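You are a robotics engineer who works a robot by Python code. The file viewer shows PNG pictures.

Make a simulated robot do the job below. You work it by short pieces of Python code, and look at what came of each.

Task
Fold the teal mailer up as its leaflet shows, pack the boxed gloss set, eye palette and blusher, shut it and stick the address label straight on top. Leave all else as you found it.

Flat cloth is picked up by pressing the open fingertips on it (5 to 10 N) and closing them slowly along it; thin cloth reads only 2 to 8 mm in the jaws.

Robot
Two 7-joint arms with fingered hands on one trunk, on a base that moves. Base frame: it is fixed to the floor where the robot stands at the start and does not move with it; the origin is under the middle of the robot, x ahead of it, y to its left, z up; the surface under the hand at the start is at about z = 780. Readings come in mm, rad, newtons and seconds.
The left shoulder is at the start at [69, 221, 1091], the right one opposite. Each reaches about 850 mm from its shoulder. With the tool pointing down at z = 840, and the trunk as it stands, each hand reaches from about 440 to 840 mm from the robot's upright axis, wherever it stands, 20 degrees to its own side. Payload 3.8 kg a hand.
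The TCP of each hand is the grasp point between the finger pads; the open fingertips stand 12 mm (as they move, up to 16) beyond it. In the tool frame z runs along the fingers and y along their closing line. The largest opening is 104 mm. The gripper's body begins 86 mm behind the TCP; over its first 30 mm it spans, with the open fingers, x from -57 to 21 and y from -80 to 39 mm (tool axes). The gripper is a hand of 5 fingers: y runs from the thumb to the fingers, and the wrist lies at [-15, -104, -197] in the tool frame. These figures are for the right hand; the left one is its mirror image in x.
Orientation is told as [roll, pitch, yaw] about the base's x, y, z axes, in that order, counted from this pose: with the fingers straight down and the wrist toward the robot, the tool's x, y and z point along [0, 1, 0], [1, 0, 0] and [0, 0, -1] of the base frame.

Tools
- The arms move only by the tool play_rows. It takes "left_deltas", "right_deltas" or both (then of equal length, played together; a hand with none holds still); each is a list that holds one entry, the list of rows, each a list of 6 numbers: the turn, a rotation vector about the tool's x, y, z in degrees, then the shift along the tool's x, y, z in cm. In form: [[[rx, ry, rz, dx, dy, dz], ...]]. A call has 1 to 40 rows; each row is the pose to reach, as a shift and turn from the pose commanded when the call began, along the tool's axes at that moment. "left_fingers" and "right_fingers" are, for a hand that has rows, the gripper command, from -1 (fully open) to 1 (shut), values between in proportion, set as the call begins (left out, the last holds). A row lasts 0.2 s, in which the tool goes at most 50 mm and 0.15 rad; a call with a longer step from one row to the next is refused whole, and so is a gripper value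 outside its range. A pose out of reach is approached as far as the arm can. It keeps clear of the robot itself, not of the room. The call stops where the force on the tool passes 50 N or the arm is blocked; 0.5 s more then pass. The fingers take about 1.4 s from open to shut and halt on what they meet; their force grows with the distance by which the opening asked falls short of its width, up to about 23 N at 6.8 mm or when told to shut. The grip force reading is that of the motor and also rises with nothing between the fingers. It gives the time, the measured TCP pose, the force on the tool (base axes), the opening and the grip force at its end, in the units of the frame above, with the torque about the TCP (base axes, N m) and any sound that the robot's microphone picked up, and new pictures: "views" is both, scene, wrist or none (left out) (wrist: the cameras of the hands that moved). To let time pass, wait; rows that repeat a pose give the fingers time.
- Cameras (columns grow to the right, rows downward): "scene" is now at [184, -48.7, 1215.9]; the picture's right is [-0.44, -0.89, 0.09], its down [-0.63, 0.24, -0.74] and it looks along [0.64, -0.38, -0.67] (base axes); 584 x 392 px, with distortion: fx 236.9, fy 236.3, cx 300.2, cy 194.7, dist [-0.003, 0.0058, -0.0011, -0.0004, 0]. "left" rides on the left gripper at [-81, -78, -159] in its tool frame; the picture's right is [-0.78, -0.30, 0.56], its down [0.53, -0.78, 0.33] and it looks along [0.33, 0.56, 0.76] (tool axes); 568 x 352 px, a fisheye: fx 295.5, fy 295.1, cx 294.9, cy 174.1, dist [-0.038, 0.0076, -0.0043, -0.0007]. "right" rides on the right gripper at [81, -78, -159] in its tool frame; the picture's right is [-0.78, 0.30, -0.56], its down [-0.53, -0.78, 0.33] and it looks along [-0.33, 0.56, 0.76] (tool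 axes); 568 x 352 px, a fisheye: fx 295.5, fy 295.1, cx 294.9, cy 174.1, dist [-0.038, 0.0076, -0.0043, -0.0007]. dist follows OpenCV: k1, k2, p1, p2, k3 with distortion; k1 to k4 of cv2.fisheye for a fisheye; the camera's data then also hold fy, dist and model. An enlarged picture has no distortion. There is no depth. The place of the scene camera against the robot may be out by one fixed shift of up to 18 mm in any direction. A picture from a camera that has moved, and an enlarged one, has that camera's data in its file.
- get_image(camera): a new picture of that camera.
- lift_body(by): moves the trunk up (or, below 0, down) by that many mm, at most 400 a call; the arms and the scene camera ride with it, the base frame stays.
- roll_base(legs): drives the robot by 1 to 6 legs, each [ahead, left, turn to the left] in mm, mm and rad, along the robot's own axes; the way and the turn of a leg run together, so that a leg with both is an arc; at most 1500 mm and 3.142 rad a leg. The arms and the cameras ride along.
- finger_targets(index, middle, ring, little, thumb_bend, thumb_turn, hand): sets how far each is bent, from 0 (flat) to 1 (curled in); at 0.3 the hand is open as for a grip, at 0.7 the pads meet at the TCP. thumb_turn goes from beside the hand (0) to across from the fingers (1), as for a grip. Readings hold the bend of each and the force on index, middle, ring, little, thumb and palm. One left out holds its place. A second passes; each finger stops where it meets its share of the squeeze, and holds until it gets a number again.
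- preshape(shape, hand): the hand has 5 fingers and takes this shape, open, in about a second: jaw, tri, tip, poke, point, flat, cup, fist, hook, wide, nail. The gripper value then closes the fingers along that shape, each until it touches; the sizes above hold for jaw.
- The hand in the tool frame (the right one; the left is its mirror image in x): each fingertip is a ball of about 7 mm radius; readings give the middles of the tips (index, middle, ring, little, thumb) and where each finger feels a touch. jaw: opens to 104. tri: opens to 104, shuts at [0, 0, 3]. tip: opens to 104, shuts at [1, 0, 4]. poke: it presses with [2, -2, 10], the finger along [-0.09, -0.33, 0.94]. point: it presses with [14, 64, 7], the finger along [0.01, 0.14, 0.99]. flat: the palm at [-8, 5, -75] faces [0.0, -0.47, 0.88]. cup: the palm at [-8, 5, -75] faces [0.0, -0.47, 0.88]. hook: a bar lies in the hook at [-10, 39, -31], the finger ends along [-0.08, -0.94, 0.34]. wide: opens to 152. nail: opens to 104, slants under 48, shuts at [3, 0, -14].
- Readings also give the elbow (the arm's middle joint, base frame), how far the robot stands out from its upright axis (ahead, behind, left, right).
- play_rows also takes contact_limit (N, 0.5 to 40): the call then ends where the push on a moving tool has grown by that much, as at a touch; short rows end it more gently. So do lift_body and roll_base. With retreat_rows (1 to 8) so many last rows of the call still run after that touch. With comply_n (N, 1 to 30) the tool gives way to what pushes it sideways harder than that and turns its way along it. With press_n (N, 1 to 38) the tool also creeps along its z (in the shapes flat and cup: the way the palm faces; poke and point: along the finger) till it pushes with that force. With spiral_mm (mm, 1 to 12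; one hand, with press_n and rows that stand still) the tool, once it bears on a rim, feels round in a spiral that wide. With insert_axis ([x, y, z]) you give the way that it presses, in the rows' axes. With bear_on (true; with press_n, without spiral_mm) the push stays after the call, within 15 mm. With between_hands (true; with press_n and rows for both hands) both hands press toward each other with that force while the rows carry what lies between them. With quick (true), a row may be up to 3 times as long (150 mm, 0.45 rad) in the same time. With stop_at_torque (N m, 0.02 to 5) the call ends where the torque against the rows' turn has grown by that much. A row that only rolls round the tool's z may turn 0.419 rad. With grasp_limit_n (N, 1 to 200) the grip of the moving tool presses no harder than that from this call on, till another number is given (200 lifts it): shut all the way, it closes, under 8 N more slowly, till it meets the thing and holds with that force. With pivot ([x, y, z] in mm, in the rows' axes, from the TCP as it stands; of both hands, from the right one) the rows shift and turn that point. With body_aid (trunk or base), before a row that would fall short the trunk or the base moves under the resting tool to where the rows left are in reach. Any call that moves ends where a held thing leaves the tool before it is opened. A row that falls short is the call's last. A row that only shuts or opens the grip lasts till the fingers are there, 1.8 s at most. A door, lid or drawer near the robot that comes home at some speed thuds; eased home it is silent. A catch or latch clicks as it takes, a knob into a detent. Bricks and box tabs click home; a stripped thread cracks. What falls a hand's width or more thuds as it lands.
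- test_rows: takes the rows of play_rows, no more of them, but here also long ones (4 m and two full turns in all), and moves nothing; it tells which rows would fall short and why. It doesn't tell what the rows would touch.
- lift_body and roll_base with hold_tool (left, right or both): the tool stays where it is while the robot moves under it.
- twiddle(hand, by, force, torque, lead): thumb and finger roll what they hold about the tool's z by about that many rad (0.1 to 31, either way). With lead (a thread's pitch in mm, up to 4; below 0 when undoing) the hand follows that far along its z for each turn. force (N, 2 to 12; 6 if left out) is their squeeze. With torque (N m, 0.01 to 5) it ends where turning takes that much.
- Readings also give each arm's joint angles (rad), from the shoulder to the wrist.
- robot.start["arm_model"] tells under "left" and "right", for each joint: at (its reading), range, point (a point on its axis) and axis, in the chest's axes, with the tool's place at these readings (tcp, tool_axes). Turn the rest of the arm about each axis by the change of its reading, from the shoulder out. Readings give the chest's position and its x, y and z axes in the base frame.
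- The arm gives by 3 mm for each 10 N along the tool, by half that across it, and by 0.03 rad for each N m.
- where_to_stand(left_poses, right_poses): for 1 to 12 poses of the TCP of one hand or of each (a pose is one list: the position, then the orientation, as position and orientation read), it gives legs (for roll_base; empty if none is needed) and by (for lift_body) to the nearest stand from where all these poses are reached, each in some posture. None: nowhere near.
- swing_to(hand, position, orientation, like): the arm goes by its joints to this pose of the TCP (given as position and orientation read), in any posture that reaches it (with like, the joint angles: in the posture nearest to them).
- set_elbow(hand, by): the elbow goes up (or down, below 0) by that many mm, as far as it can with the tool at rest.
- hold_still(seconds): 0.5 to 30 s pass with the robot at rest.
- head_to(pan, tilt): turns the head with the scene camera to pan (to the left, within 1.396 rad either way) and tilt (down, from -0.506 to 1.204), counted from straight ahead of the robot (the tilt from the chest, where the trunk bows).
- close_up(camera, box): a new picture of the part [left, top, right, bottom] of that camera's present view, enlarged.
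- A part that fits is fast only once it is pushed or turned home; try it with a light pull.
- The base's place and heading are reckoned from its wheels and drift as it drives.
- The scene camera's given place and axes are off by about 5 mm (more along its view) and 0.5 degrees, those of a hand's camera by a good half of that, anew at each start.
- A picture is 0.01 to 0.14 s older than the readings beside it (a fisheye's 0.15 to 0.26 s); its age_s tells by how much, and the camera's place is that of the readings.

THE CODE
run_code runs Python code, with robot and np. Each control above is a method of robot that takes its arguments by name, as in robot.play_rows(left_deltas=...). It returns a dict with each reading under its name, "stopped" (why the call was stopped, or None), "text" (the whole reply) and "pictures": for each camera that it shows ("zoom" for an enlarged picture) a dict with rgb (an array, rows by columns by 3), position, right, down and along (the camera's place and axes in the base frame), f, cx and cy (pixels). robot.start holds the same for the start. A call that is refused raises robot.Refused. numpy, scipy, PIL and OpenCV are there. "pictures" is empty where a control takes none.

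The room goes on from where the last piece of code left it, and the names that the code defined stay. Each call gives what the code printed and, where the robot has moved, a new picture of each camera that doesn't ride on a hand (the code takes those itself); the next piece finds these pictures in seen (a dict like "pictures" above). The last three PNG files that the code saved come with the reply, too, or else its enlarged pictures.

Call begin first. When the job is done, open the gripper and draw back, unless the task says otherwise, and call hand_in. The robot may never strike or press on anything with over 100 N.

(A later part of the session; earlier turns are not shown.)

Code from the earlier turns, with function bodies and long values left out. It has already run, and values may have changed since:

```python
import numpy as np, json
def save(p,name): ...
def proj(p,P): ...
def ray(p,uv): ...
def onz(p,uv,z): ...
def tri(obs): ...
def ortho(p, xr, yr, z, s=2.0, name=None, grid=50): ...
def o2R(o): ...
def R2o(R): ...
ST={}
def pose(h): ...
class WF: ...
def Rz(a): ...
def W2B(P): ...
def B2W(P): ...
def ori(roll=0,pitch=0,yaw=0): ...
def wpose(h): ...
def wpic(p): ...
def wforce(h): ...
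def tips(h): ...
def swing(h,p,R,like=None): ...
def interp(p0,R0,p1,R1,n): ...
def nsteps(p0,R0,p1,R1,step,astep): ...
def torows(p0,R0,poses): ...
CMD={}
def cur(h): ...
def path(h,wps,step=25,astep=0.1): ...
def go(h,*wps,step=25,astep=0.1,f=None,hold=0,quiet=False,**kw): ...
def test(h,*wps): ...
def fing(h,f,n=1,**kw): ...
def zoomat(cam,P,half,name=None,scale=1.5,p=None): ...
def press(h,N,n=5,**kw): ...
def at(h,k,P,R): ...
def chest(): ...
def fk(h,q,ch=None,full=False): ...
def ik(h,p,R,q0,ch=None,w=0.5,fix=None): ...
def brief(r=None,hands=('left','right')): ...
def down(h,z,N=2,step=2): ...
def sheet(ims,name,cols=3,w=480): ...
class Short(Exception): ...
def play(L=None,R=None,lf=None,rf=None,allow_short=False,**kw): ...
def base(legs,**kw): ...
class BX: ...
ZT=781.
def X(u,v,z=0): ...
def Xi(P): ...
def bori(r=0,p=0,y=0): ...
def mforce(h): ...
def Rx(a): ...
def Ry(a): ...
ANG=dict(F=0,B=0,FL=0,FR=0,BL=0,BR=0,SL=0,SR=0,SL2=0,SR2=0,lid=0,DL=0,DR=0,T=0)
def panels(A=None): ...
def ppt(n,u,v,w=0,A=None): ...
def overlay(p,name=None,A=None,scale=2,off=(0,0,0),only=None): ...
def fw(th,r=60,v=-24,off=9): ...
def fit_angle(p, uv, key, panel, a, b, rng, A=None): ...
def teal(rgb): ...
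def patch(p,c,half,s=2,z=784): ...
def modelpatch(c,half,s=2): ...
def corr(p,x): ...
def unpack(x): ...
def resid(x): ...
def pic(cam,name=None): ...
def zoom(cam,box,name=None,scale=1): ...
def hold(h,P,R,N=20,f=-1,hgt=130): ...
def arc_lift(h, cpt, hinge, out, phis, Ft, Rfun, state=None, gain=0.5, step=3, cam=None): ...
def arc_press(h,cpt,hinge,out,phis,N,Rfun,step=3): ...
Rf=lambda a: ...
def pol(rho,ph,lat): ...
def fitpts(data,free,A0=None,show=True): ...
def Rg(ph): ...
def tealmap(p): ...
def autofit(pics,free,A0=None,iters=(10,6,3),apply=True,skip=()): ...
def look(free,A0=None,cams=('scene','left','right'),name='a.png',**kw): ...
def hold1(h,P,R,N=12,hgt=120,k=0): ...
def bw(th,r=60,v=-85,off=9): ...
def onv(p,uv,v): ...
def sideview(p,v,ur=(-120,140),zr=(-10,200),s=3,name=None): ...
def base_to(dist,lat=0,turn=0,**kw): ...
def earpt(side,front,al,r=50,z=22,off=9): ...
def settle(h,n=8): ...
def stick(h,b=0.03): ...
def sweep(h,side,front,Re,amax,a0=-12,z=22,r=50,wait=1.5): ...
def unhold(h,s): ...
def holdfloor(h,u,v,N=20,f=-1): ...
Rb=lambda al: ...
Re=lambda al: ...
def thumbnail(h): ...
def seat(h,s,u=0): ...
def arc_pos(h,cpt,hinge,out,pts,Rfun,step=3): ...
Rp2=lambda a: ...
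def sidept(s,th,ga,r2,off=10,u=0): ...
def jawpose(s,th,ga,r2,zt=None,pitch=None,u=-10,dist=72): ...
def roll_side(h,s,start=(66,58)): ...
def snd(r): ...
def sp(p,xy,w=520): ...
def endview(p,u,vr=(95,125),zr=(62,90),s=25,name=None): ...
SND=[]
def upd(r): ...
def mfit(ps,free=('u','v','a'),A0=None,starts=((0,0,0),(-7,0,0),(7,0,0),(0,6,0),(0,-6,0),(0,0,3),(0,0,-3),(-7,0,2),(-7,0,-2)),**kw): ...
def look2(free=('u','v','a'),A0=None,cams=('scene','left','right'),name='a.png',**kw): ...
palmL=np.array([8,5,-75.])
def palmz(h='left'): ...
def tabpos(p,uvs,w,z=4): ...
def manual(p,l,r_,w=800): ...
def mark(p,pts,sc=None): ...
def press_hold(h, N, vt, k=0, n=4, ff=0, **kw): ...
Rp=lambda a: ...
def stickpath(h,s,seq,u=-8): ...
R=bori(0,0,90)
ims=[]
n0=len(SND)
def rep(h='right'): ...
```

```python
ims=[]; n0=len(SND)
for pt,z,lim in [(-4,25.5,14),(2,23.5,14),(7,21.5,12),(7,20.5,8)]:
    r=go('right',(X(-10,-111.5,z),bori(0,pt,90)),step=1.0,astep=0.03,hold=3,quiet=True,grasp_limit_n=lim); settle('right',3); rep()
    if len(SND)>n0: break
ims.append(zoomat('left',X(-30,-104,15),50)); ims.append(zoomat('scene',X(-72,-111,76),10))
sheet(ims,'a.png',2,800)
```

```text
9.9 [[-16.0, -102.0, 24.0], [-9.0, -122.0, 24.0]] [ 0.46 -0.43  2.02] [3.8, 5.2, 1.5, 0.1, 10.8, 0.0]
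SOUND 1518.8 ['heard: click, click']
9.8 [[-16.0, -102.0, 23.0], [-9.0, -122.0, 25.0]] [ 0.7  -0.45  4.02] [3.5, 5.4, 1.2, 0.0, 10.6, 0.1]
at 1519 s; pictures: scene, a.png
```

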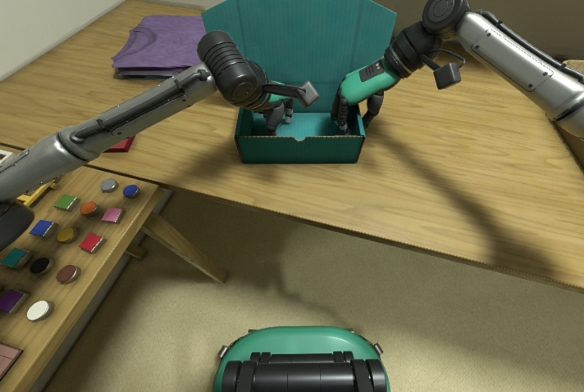

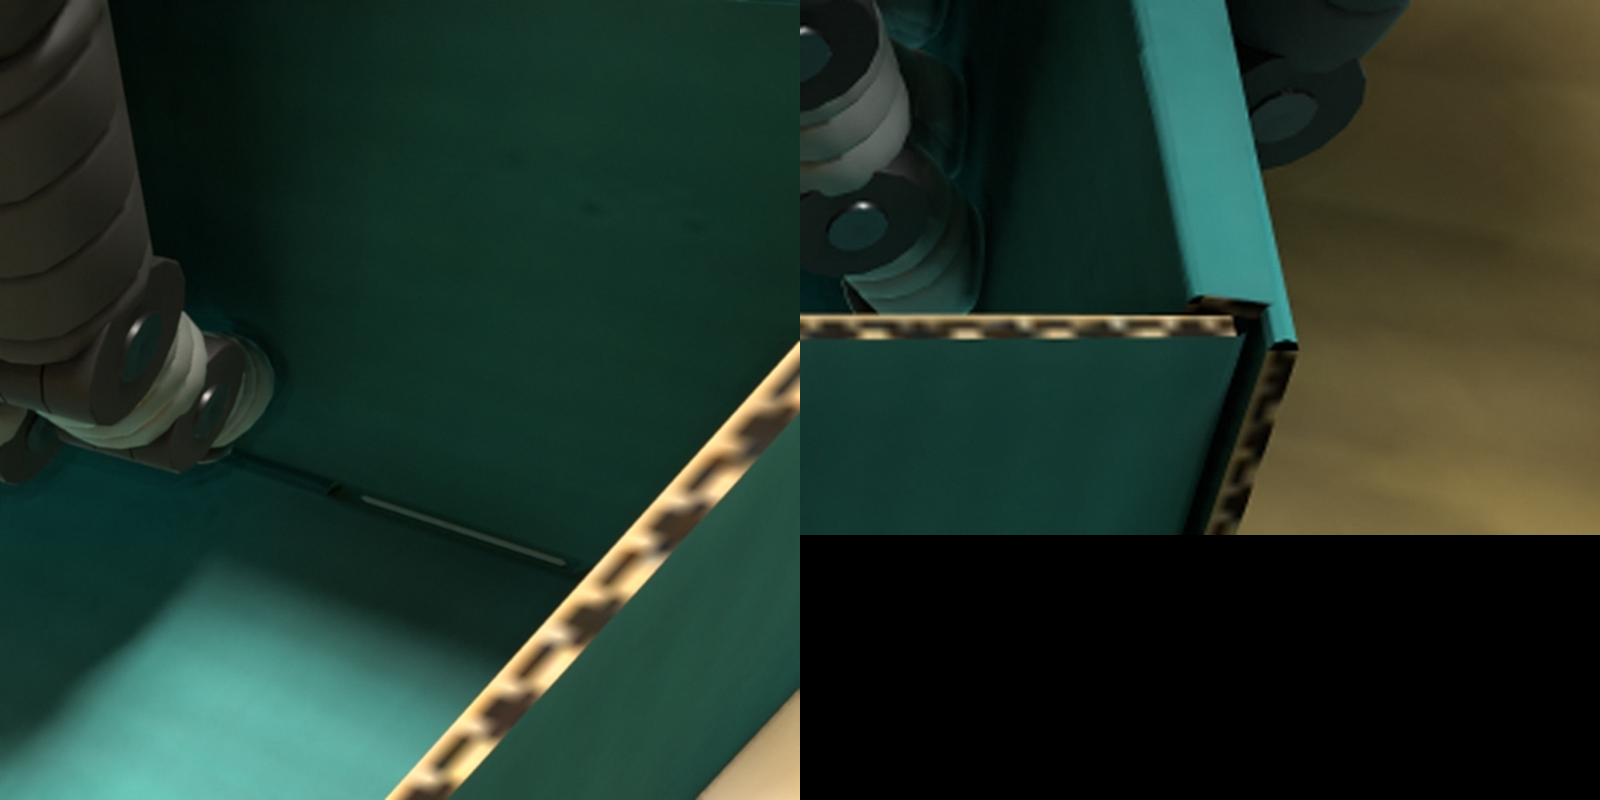

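```python
r=go('right',(X(-10,-111.5,20.5),bori(0,6,90)),step=1.0,astep=0.03,hold=3,quiet=True); rep()
r=fing('right',0.1,5); settle('right',3)
r=go('right',(X(-10,-111.5,28),bori(0,0,90)),step=3,quiet=True)
a=zoomat('left',X(-30,-104,15),50); b=zoomat('scene',X(-72,-111,76),10)
CMD.pop('left',None); p0,R0=wpose('left'); go('left',p0+[0,0,14],step=4,quiet=True); go('left',p0+[0,0,130],step=12,quiet=True)
go('left',(X(-60,120,190),bori(0,-10,-50)),step=15,quiet=True)
ANG.update(SR=90,SR2=(88,92))
c=zoomat('scene',X(40,-107,5),14); d=zoomat('scene',X(40,107,5),14)
sheet([a,b,c,d],'a.png',2,800)
```

```text
10.0 [[-16.0, -103.0, 22.0], [-9.0, -121.0, 25.0]] [ 0.68 -0.93  7.16] [3.6, 5.8, 1.1, 0.0, 11.2, 0.0]
SOUND 1523.8 ['heard: click, click']
at 1531 s; pictures: scene, a.png
```

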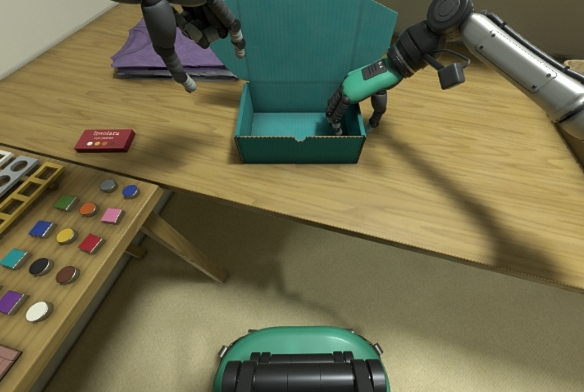

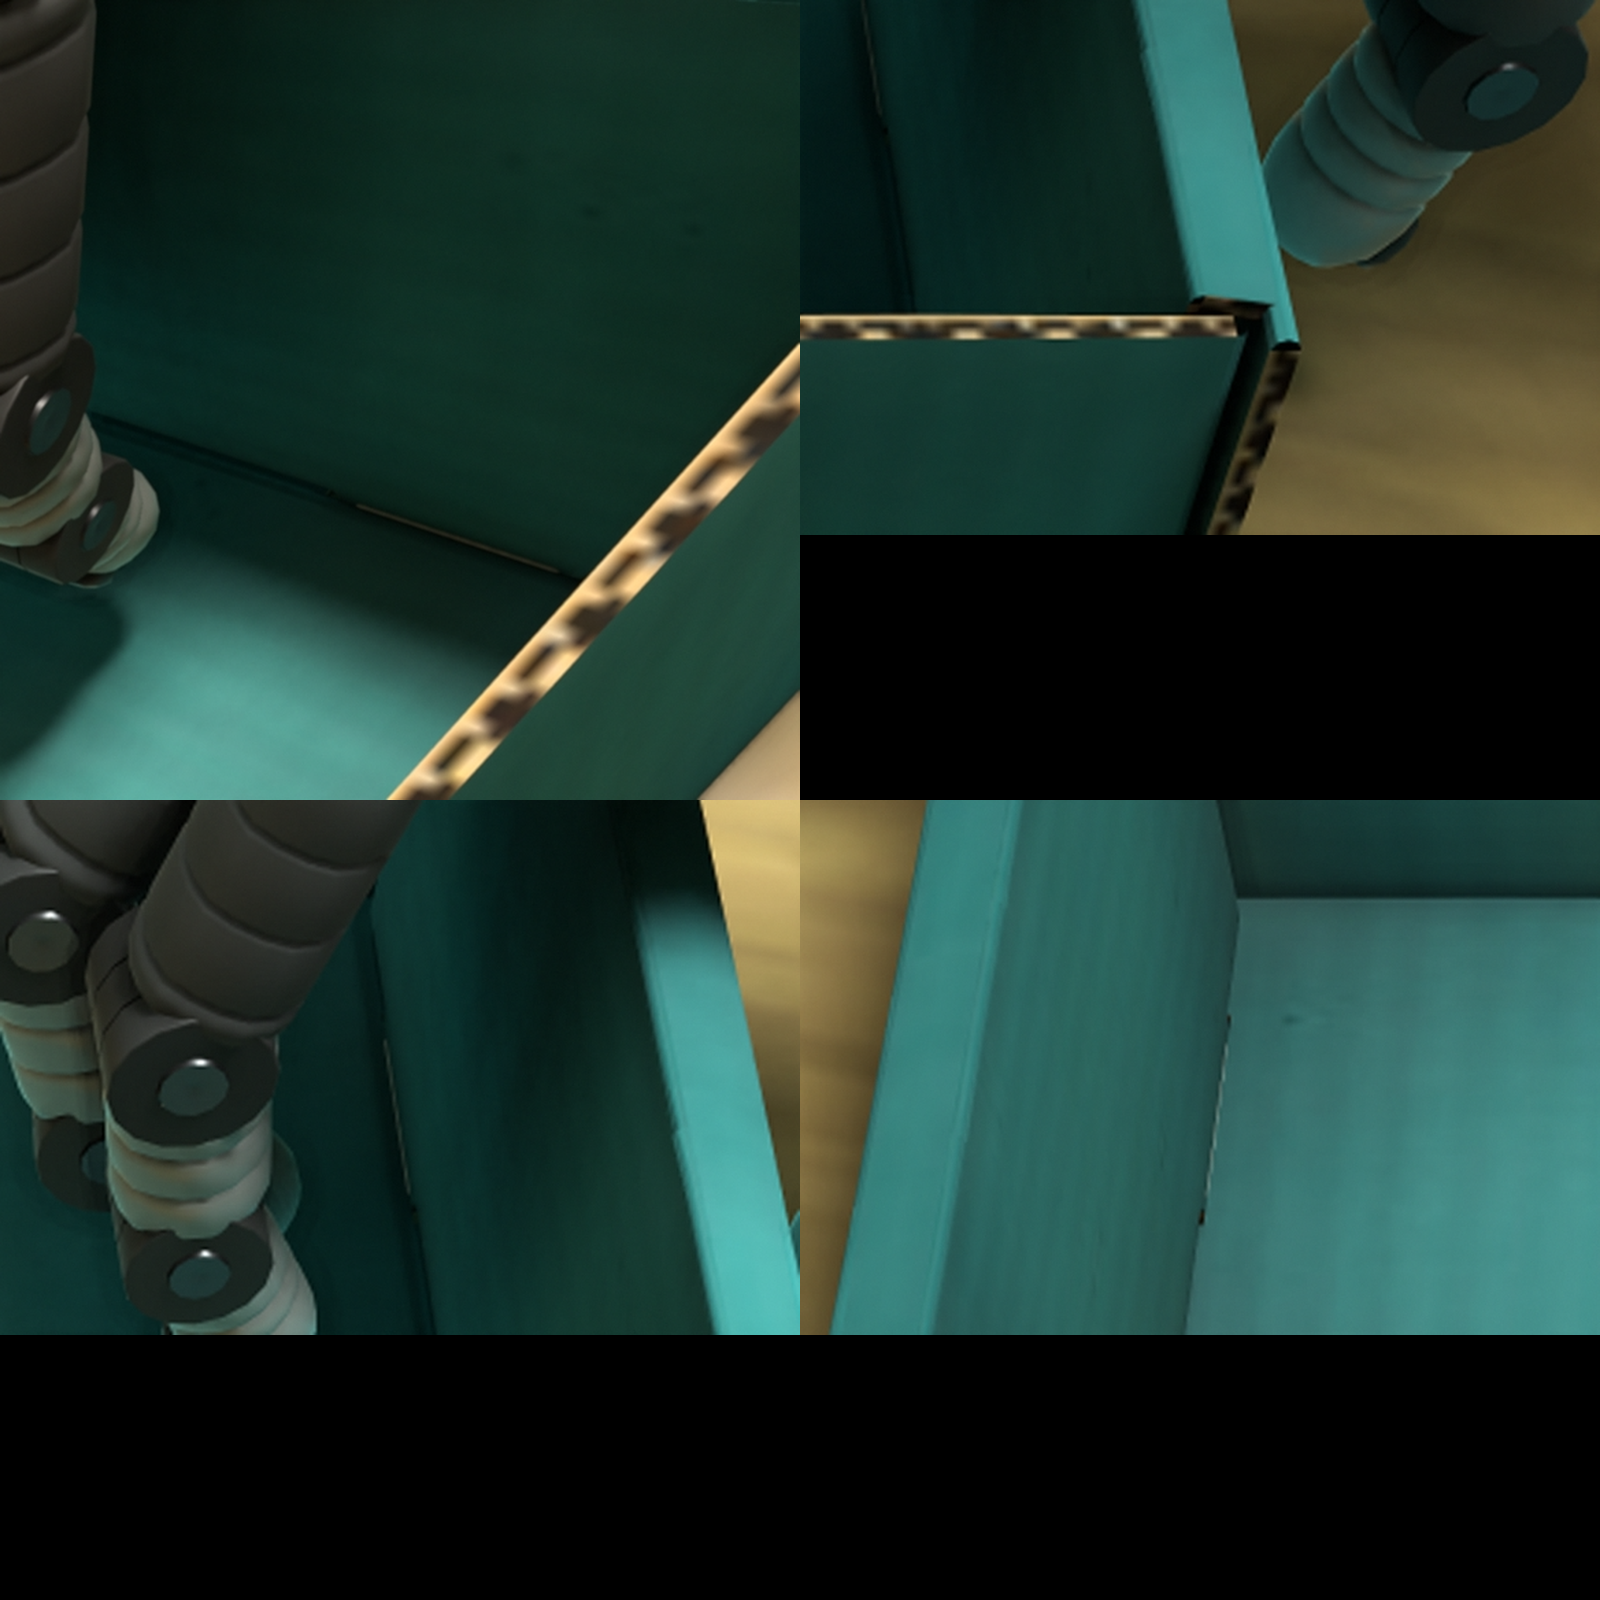

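```python
p0,R0=cur('right'); go('right',p0+[0,0,95],step=10,quiet=True)
go('right',(X(-60,-205,150),bori(0,-30,10)),(X(-30,-192,100),bori(0,-58,0)),step=15,hold=2,quiet=True)
go('left',(X(-60,205,160),bori(0,-30,-10)),(X(-30,192,100),bori(0,-58,0)),step=15,hold=2,quiet=True)
a=zoomat('left',X(-76,110,76),30); b=zoomat('right',X(-76,-110,76),30)
c=zoomat('scene',X(40,107,5),12); d=zoomat('scene',X(40,-107,5),12)
sheet([endview(a,-74),endview(b,-74,vr=(-125,-95)),c,d],'a.png',2,800)
```

```text
at 1542 s; pictures: scene, a.png
```

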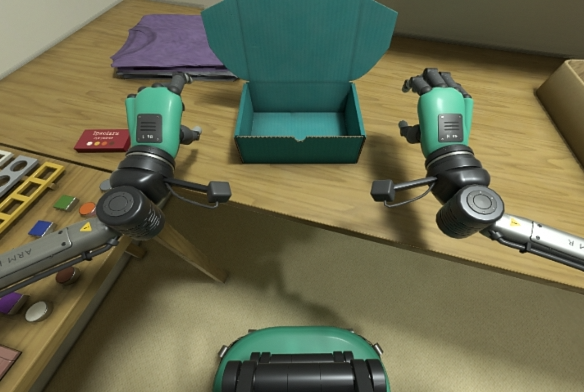

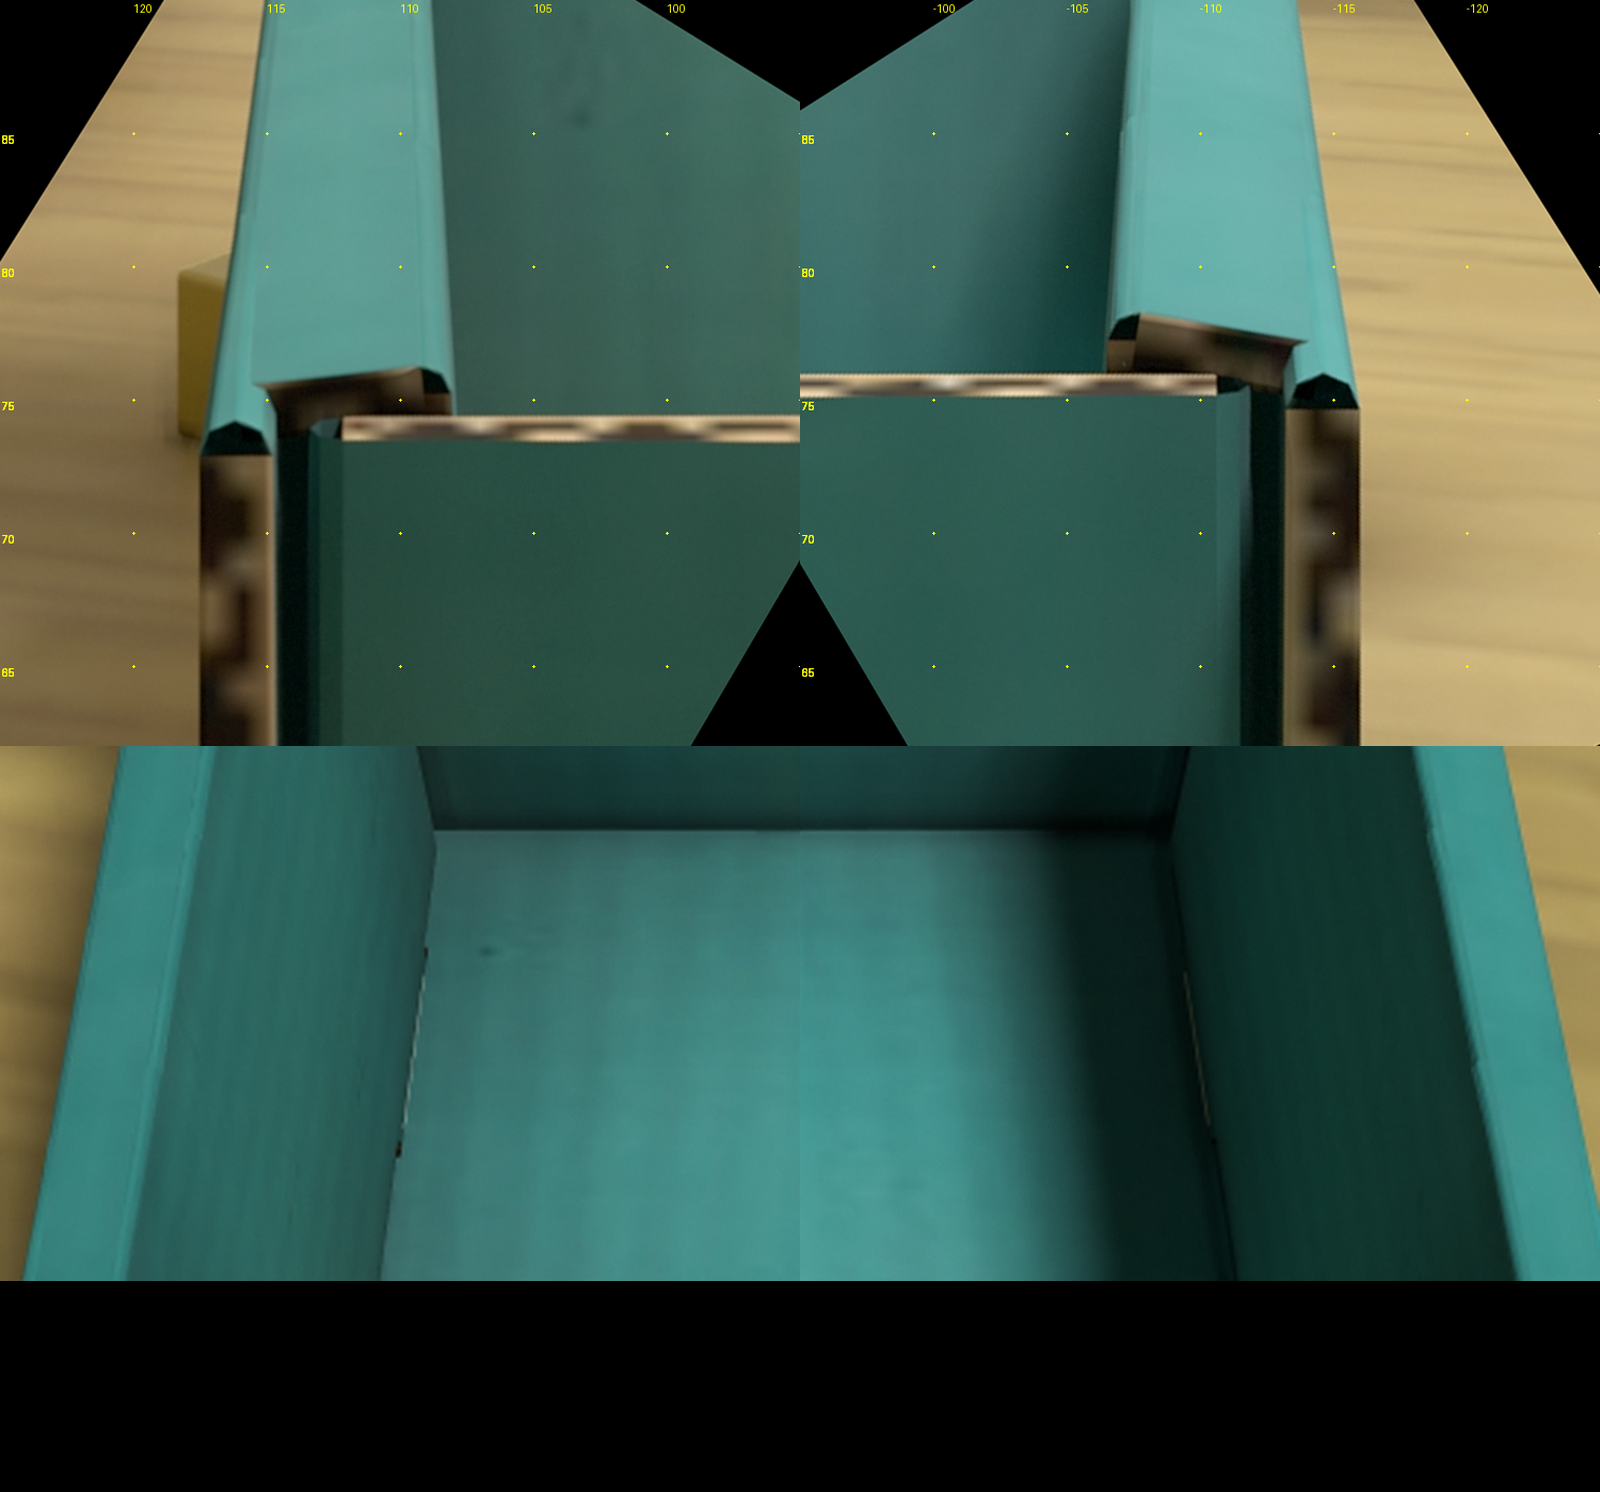

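```python
def flatpress(h,Ns=(12,20,28),u=-8):
    s=1 if h=='left' else -1; RP=bori(0,-28,-90*s); pl=palmL*[s,1,1]
    go(h,(X(-50,215*s,165),bori(0,-30,-20*s)),(X(-30,200*s,175),bori(0,-28,-80*s)),step=20,quiet=True)
    upd(robot.preshape(shape='flat',hand=h)); settle(h)
    go(h,(X(u,111*s,150)-RP@pl,RP),(X(u,111*s,100)-RP@pl,RP),step=12,hold=2,quiet=True)
    r=go(h,(X(u,111*s,76)-RP@pl,RP),step=1.5,contact_limit=2.5,quiet=True); print(palmz(h),ST[h+'_touch'])
    for N in Ns:
        r=press(h,N,n=6); print(N,palmz(h),ST[h+'_touch'][4])
    z=zoomat('scene',X(-72,111*s,76),10)
    p0,R0=cur(h); go(h,p0+[0,0,16],step=2,hold=1,quiet=True); go(h,p0+[0,0,90],step=15,quiet=True)
    go(h,(X(-40,210*s,170),bori(0,-28,-70*s)),step=20,quiet=True)
    return z
z1=flatpress('right'); z2=zoomat('scene',X(-72,-111,76),10)
z3=flatpress('left'); z4=zoomat('scene',X(-72,111,76),10)
sheet([z1,z2,z3,z4],'a.png',2,800)
```

```text
t=1555 stop=stopped in row 11 (right hand): the force on the tool changed by as much as was asked; the commanded pose now 
 right p=[-20.8 187.3 798. ] o=[  0.3 -27.6 104. ] F=[-1.4 -0.7  1.4] open=0.0 ff=[0.0, 0.0, 0.1, 0.1, 1.5, 0.0]
[  -7.3 -111.8   85.7] [None, None, None, None, [22.4, 2.8, -65.3]]
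t=1557 stop=
 right p=[-21.7 187.8 797. ] o=[  0.3 -27.8 104.4] F=[ 0.3  1.4 10.8] open=0.0 ff=[0.0, 0.1, 0.1, 0.1, 12.1, 0.0]
12 [  -8.  -111.3   84.6] [24.6, 3.1, -67.7]
t=1558 stop=
 right p=[-21.8 187.4 795.6] o=[  0.6 -27.3 104.2] F=[ 2.6  1.8 19. ] open=0.0 ff=[0.0, 0.1, 0.0, 0.0, 19.0, 0.1]
20 [  -8.  -111.    83.4] [22.8, 1.9, -69.6]
t=1560 stop=
 right p=[-20.1 188.2 794.6] o=[  1.  -27.  103.9] F=[ 2.9  0.6 27.9] open=0.0 ff=[0.0, 0.0, 0.1, 0.0, 27.6, 0.0]
28 [  -5.7 -110.3   82.6] [24.1, -1.1, -69.5]
t=1579 stop=stopped in row 12 (left hand): the force on the tool changed by as much as was asked; the commanded pose now l
 left p=[-61.9 343.8 798.5] o=[ -0.  -27.7 -75.6] F=[-1.   0.3  1.5] open=0.2 ff=[0.1, 0.0, 0.0, 0.0, 1.2, 0.0]
[ -8.  110.8  86.2] [None, None, None, None, [-20.8, 1.6, -67.3]]
t=1581 stop=
 left p=[-58.8 344.4 797.7] o=[ -0.7 -27.3 -75.3] F=[ 3.   0.  12.6] open=95.7 ff=[0.0, 0.0, 0.0, 0.0, 12.8, 0.0]
12 [ -4.1 110.2  85.5] [-23.4, 2.8, -67.9]
t=1583 stop=
 left p=[-59.3 344.7 795.3] o=[ -0.7 -27.  -75.2] F=[ 1.9 -0.5 20.3] open=95.7 ff=[0.0, 0.0, 0.0, 0.0, 19.6, 0.0]
20 [ -4.6 110.3  83.3] [-22.9, 2.5, -69.0]
t=1584 stop=
 left p=[-62.  345.7 795.2] o=[ -0.2 -26.9 -75.4] F=[-0.4 -0.3 26.7] open=95.7 ff=[0.0, 0.0, 0.0, 0.0, 26.7, 0.0]
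28 [ -7.4 111.8  83.3] [-21.1, 1.6, -69.1]
at 1590 s; pictures: scene, a.png
```

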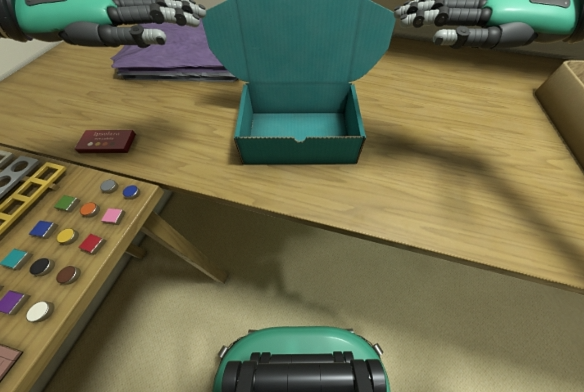

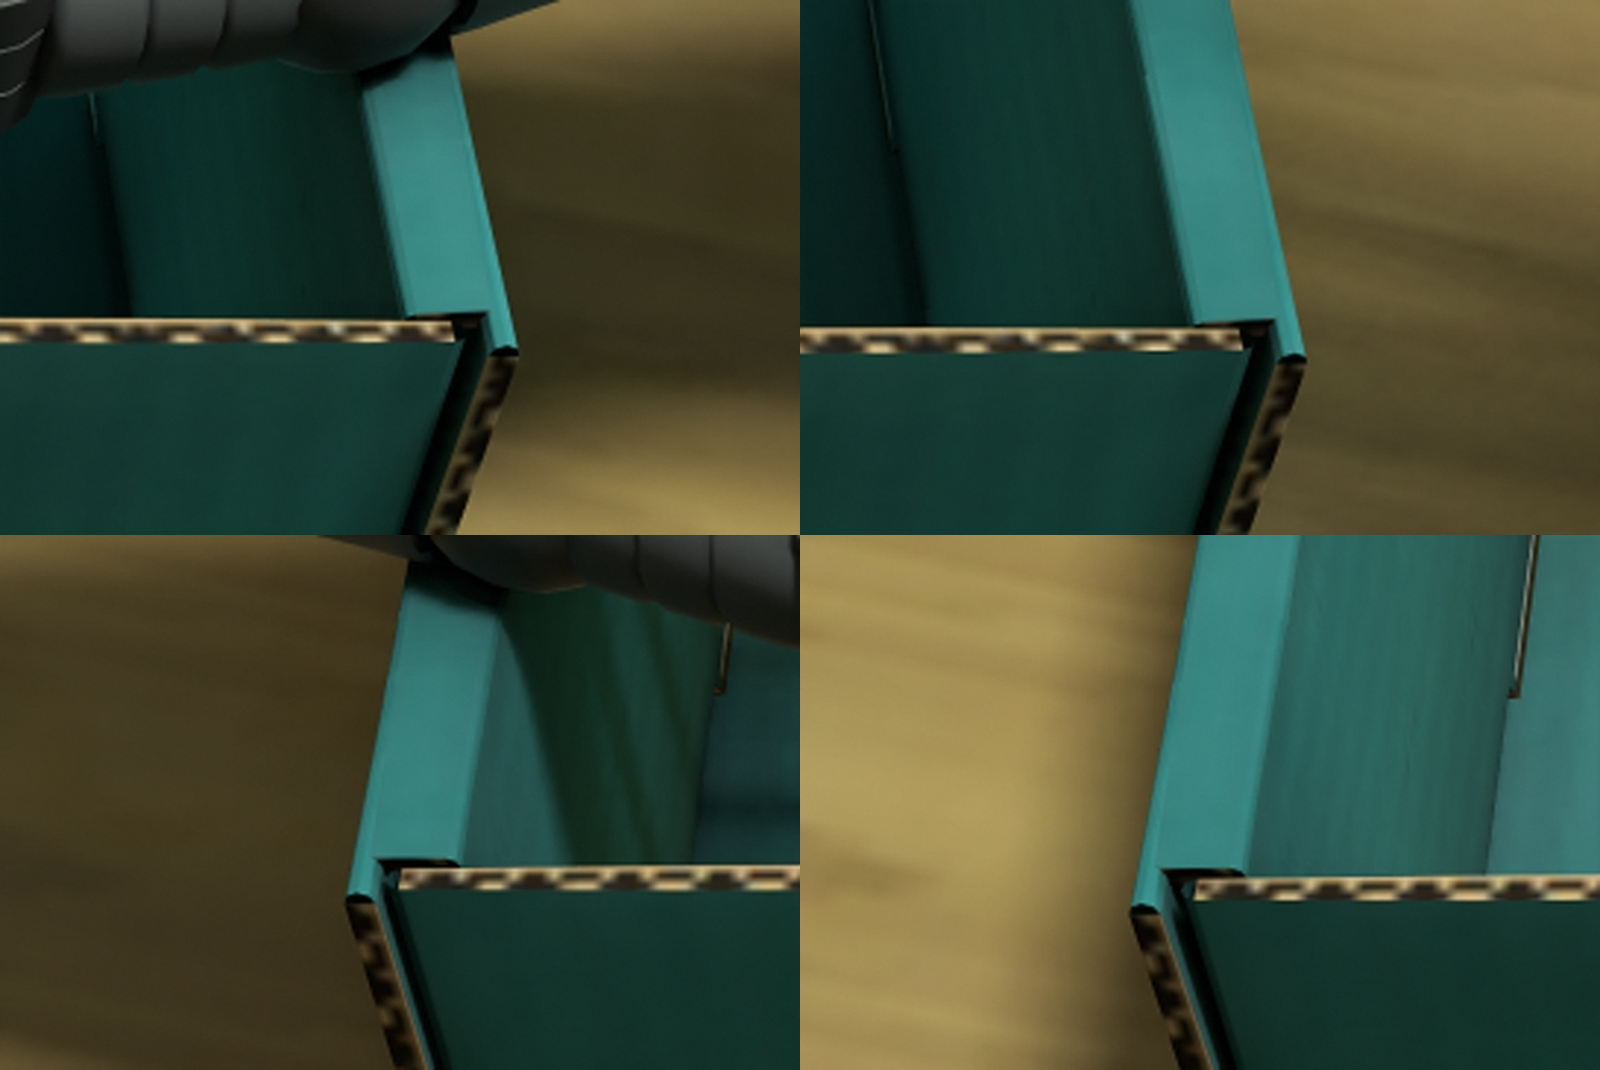

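```python
go('left',(X(-70,230,190),bori(0,0,-50)),step=20,quiet=True)
go('right',(X(-30,-200,180),bori(0,0,85)),step=20,quiet=True)
upd(robot.preshape(shape='jaw',hand='right')); upd(robot.preshape(shape='jaw',hand='left')); settle('right')
R=bori(0,0,90)
go('right',(X(-10,-111,120),R),f=0.0,step=15,hold=3,quiet=True,grasp_limit_n=7)
r=go('right',(X(-10,-111,55),R),step=8,hold=1,contact_limit=4,quiet=True)
r=fing('right',1,6); settle('right'); rep()
p0,R0=cur('right'); p0=p0.copy(); print(np.round(p0))
tgt=np.array([-75,5,p0[2]]); R1=Rz(np.radians(-13.5))@R0
r=go('right',(tgt,R1),step=6,hold=2); rep()
r=fing('right',0.0,5); settle('right',3)
go('right',tgt+[0,0,80],step=10,quiet=True)
BX.a=np.radians(1); c=tgt+Rz(BX.a)@np.array([10,111,0]); BX.u,BX.v=c[0],c[1]
go('right',(X(-60,-220,190),bori(0,0,60)),step=20,quiet=True)
ps=look(None,name='a.png')
```

```text
4.2 [[-17.0, -100.0, 49.0], [-12.0, -120.0, 51.0]] [ 0.12 -0.02 -0.19] [4.4, 1.3, 1.5, 0.0, 6.9, 0.1]
[ -8. 160. 836.]
t=1611 stop=
 right p=[-75.1   6.  832.8] o=[-0.4 -0.4 91.2] F=[-0.2  0.5  2.9] open=3.6 ff=[4.9, 1.5, 1.4, 0.0, 6.6, 0.1]
3.6 [[-118.0, -232.0, 48.0], [-116.0, -255.0, 49.0]] [-0.11  1.19  2.82] [4.9, 1.5, 1.4, 0.0, 6.6, 0.1]
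at 1618 s; pictures: scene, a.png
```

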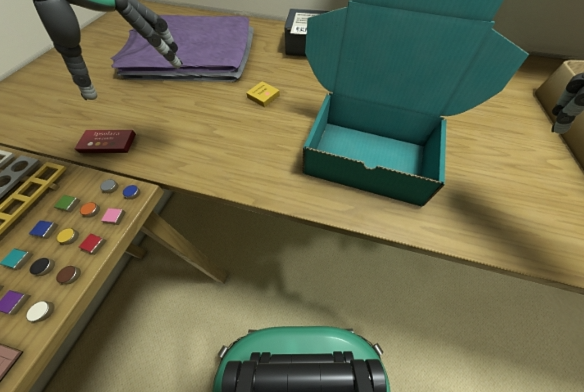

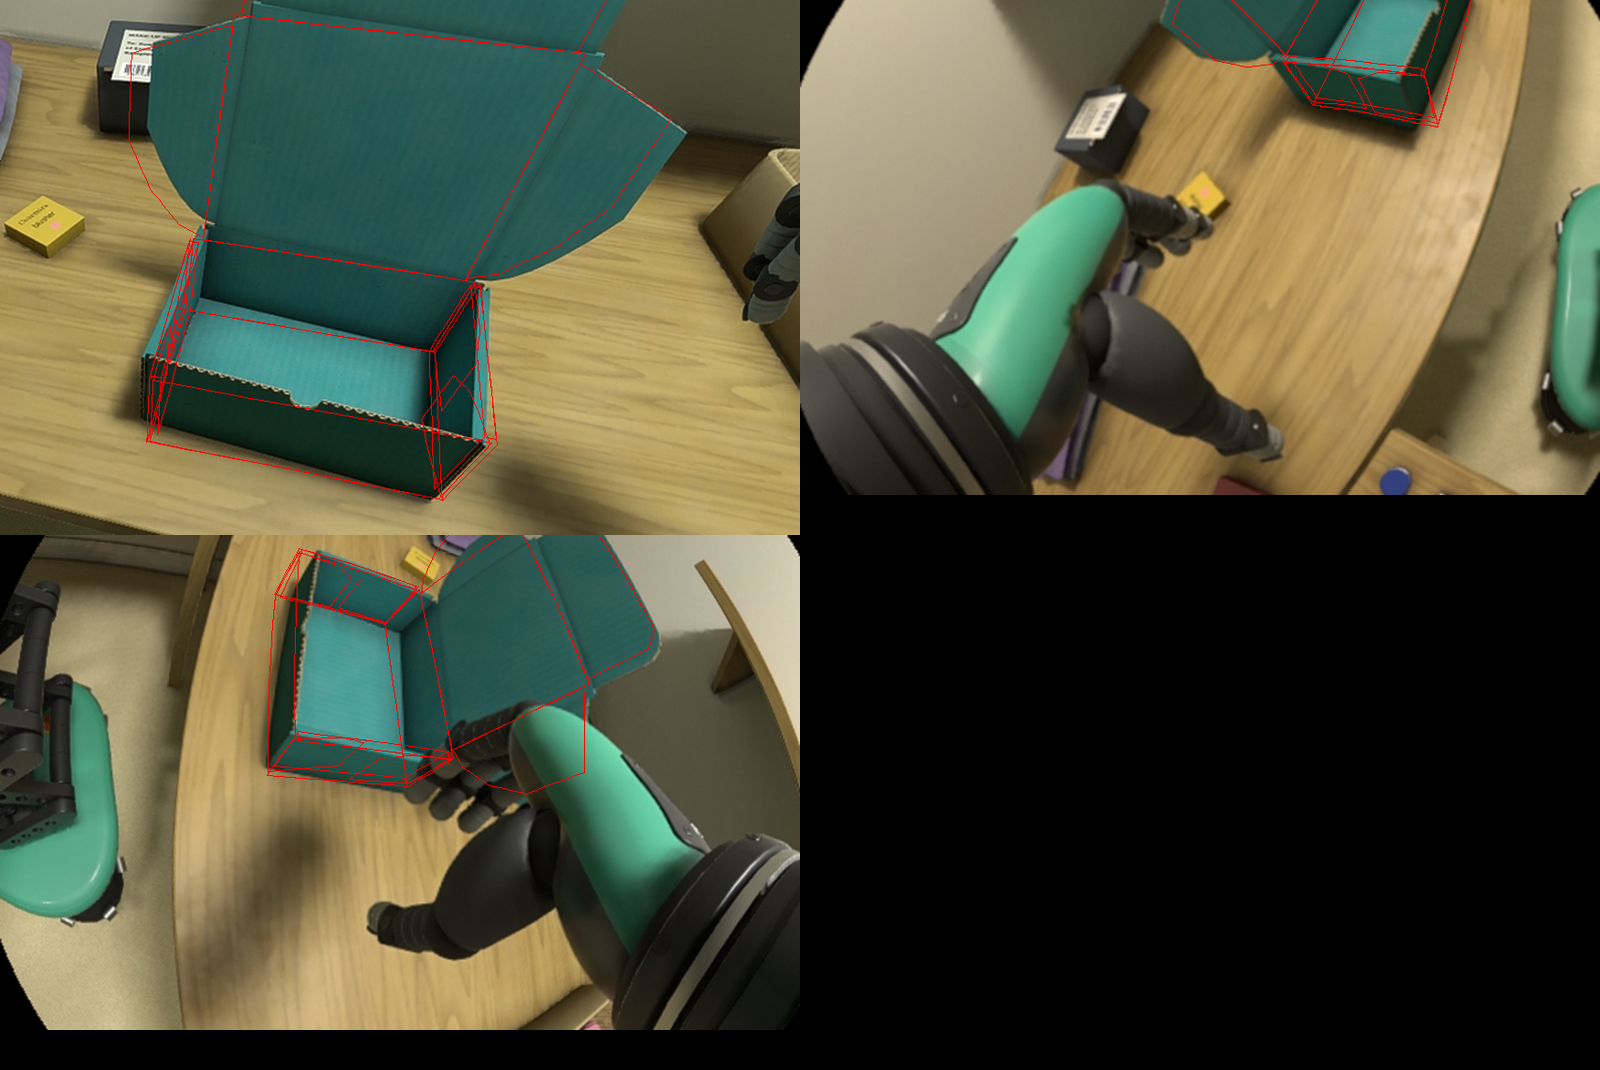

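```python
manual(ps[0],(147,356),(484,443))
A=autofit(ps,['u','v','a'],iters=(5,3,2))
go('left',(X(-70,330,200),bori(0,0,-30)),step=20,quiet=True)
r=base_to(600,lat=-60); CMD.clear()
ps=look(['u','v','a','B','lid'],name='b.png',iters=(6,3,2))
p=pic('scene'); sheet([p],'a.png',1,1168)
```

```text
manual -57.3 115.6 -4.5 len 228.4
fit {'u': '-56.6(0.6)', 'v': '116.6(0.2)', 'a': '-4.5(0.2)'} n 136 med 0.42
t=1621 stop=
 left p=[-80.7 255.7 975.9] o=[ -0.3  -0.3 -54.1] F=[ 0.6 -0.8 -0.2] open=98.2 ff=[0.1, 0.0, 0.1, 0.0, 0.0, 0.0]
 right p=[-286.9 -262.7  967.8] o=[ 0.1 -0.2 41.3] F=[ 0.4 -0.4  0.1] open=50.4 ff=[0.0, 0.0, 0.0, 0.0, 0.1, 0.0]
base [-655.1  103.7    0. ] -4.93 [642.0, 343.0, 526.0, 572.0]
fit {'u': '-57.3(1.4)', 'v': '114.2(0.3)', 'a': '-4.8(0.2)', 'B': '84.7(1.6)', 'lid': '0.8(1.8)'} n 173 med 0.46
at 1621 s; pictures: scene, b.png, a.png
```

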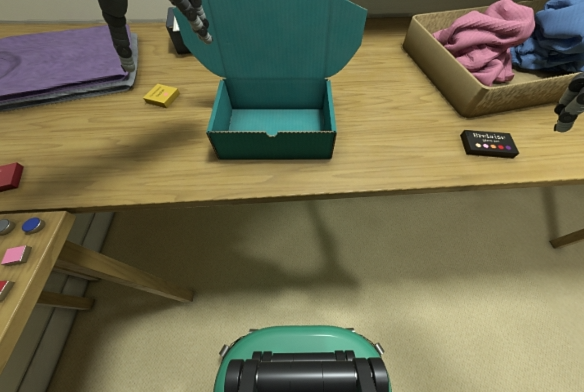

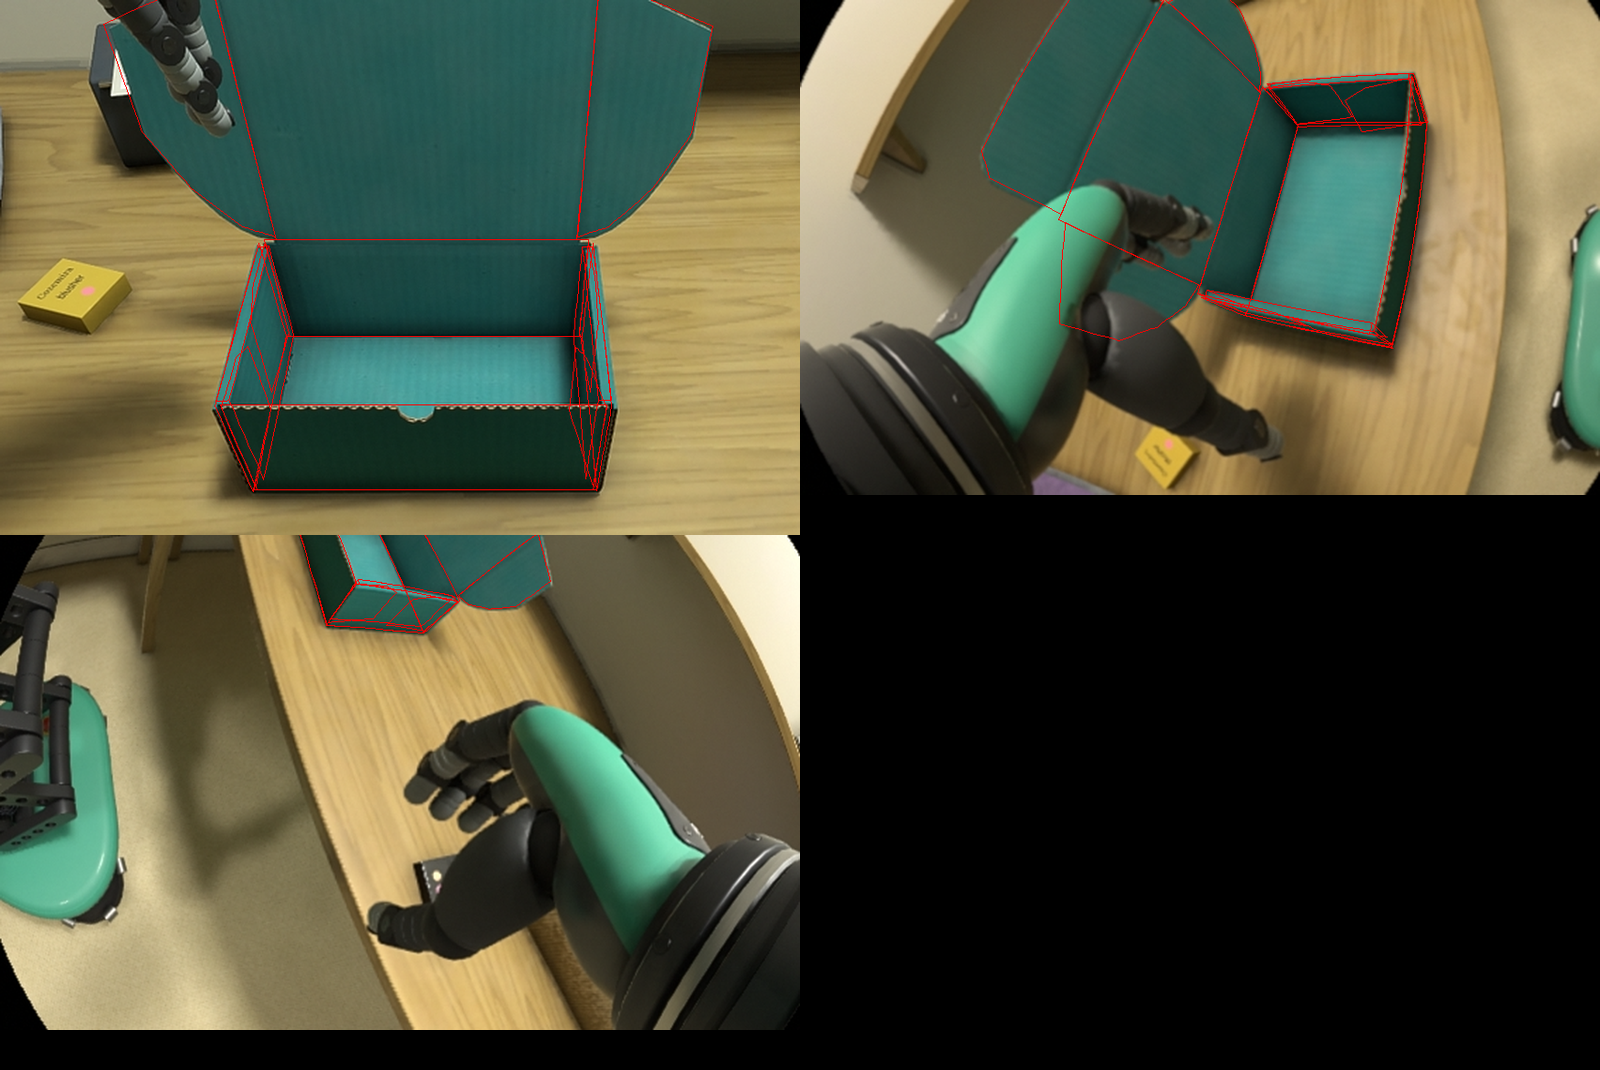

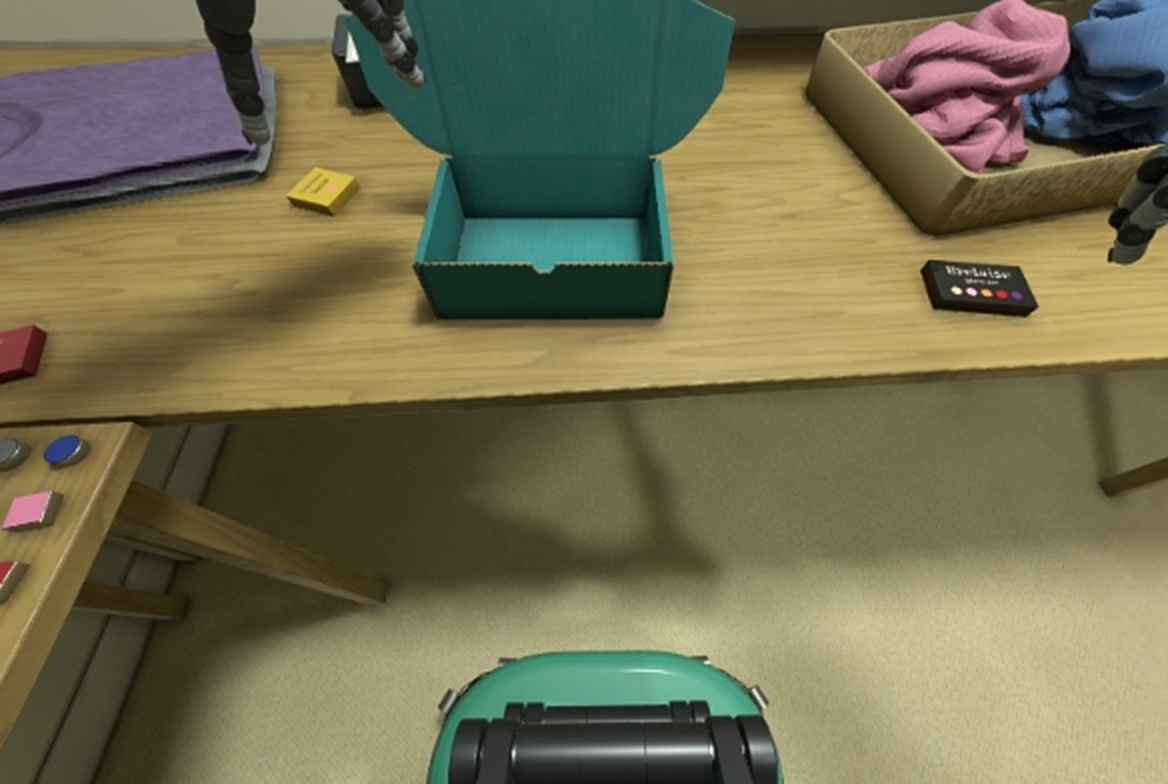

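```python
go('right',(np.array([-185,-400,ZT+110.]),ori(0,0,-5)),step=20,hold=2,f=-1)
G=np.array([-130,-335,ZT+15.])
g1=zoomat('right',G,70); g2=zoomat('scene',G,42)
sheet([g1,g2],'a.png',2,800)
```

```text
t=1624 stop=
 right p=[-186.2 -398.6  890.2] o=[-0.1 -0.1 -4.9] F=[ 0.4 -0.2  0.7] open=97.0 ff=[0.0, 0.0, 0.0, 0.0, 0.0, 0.0]
at 1626 s; pictures: scene, a.png
```

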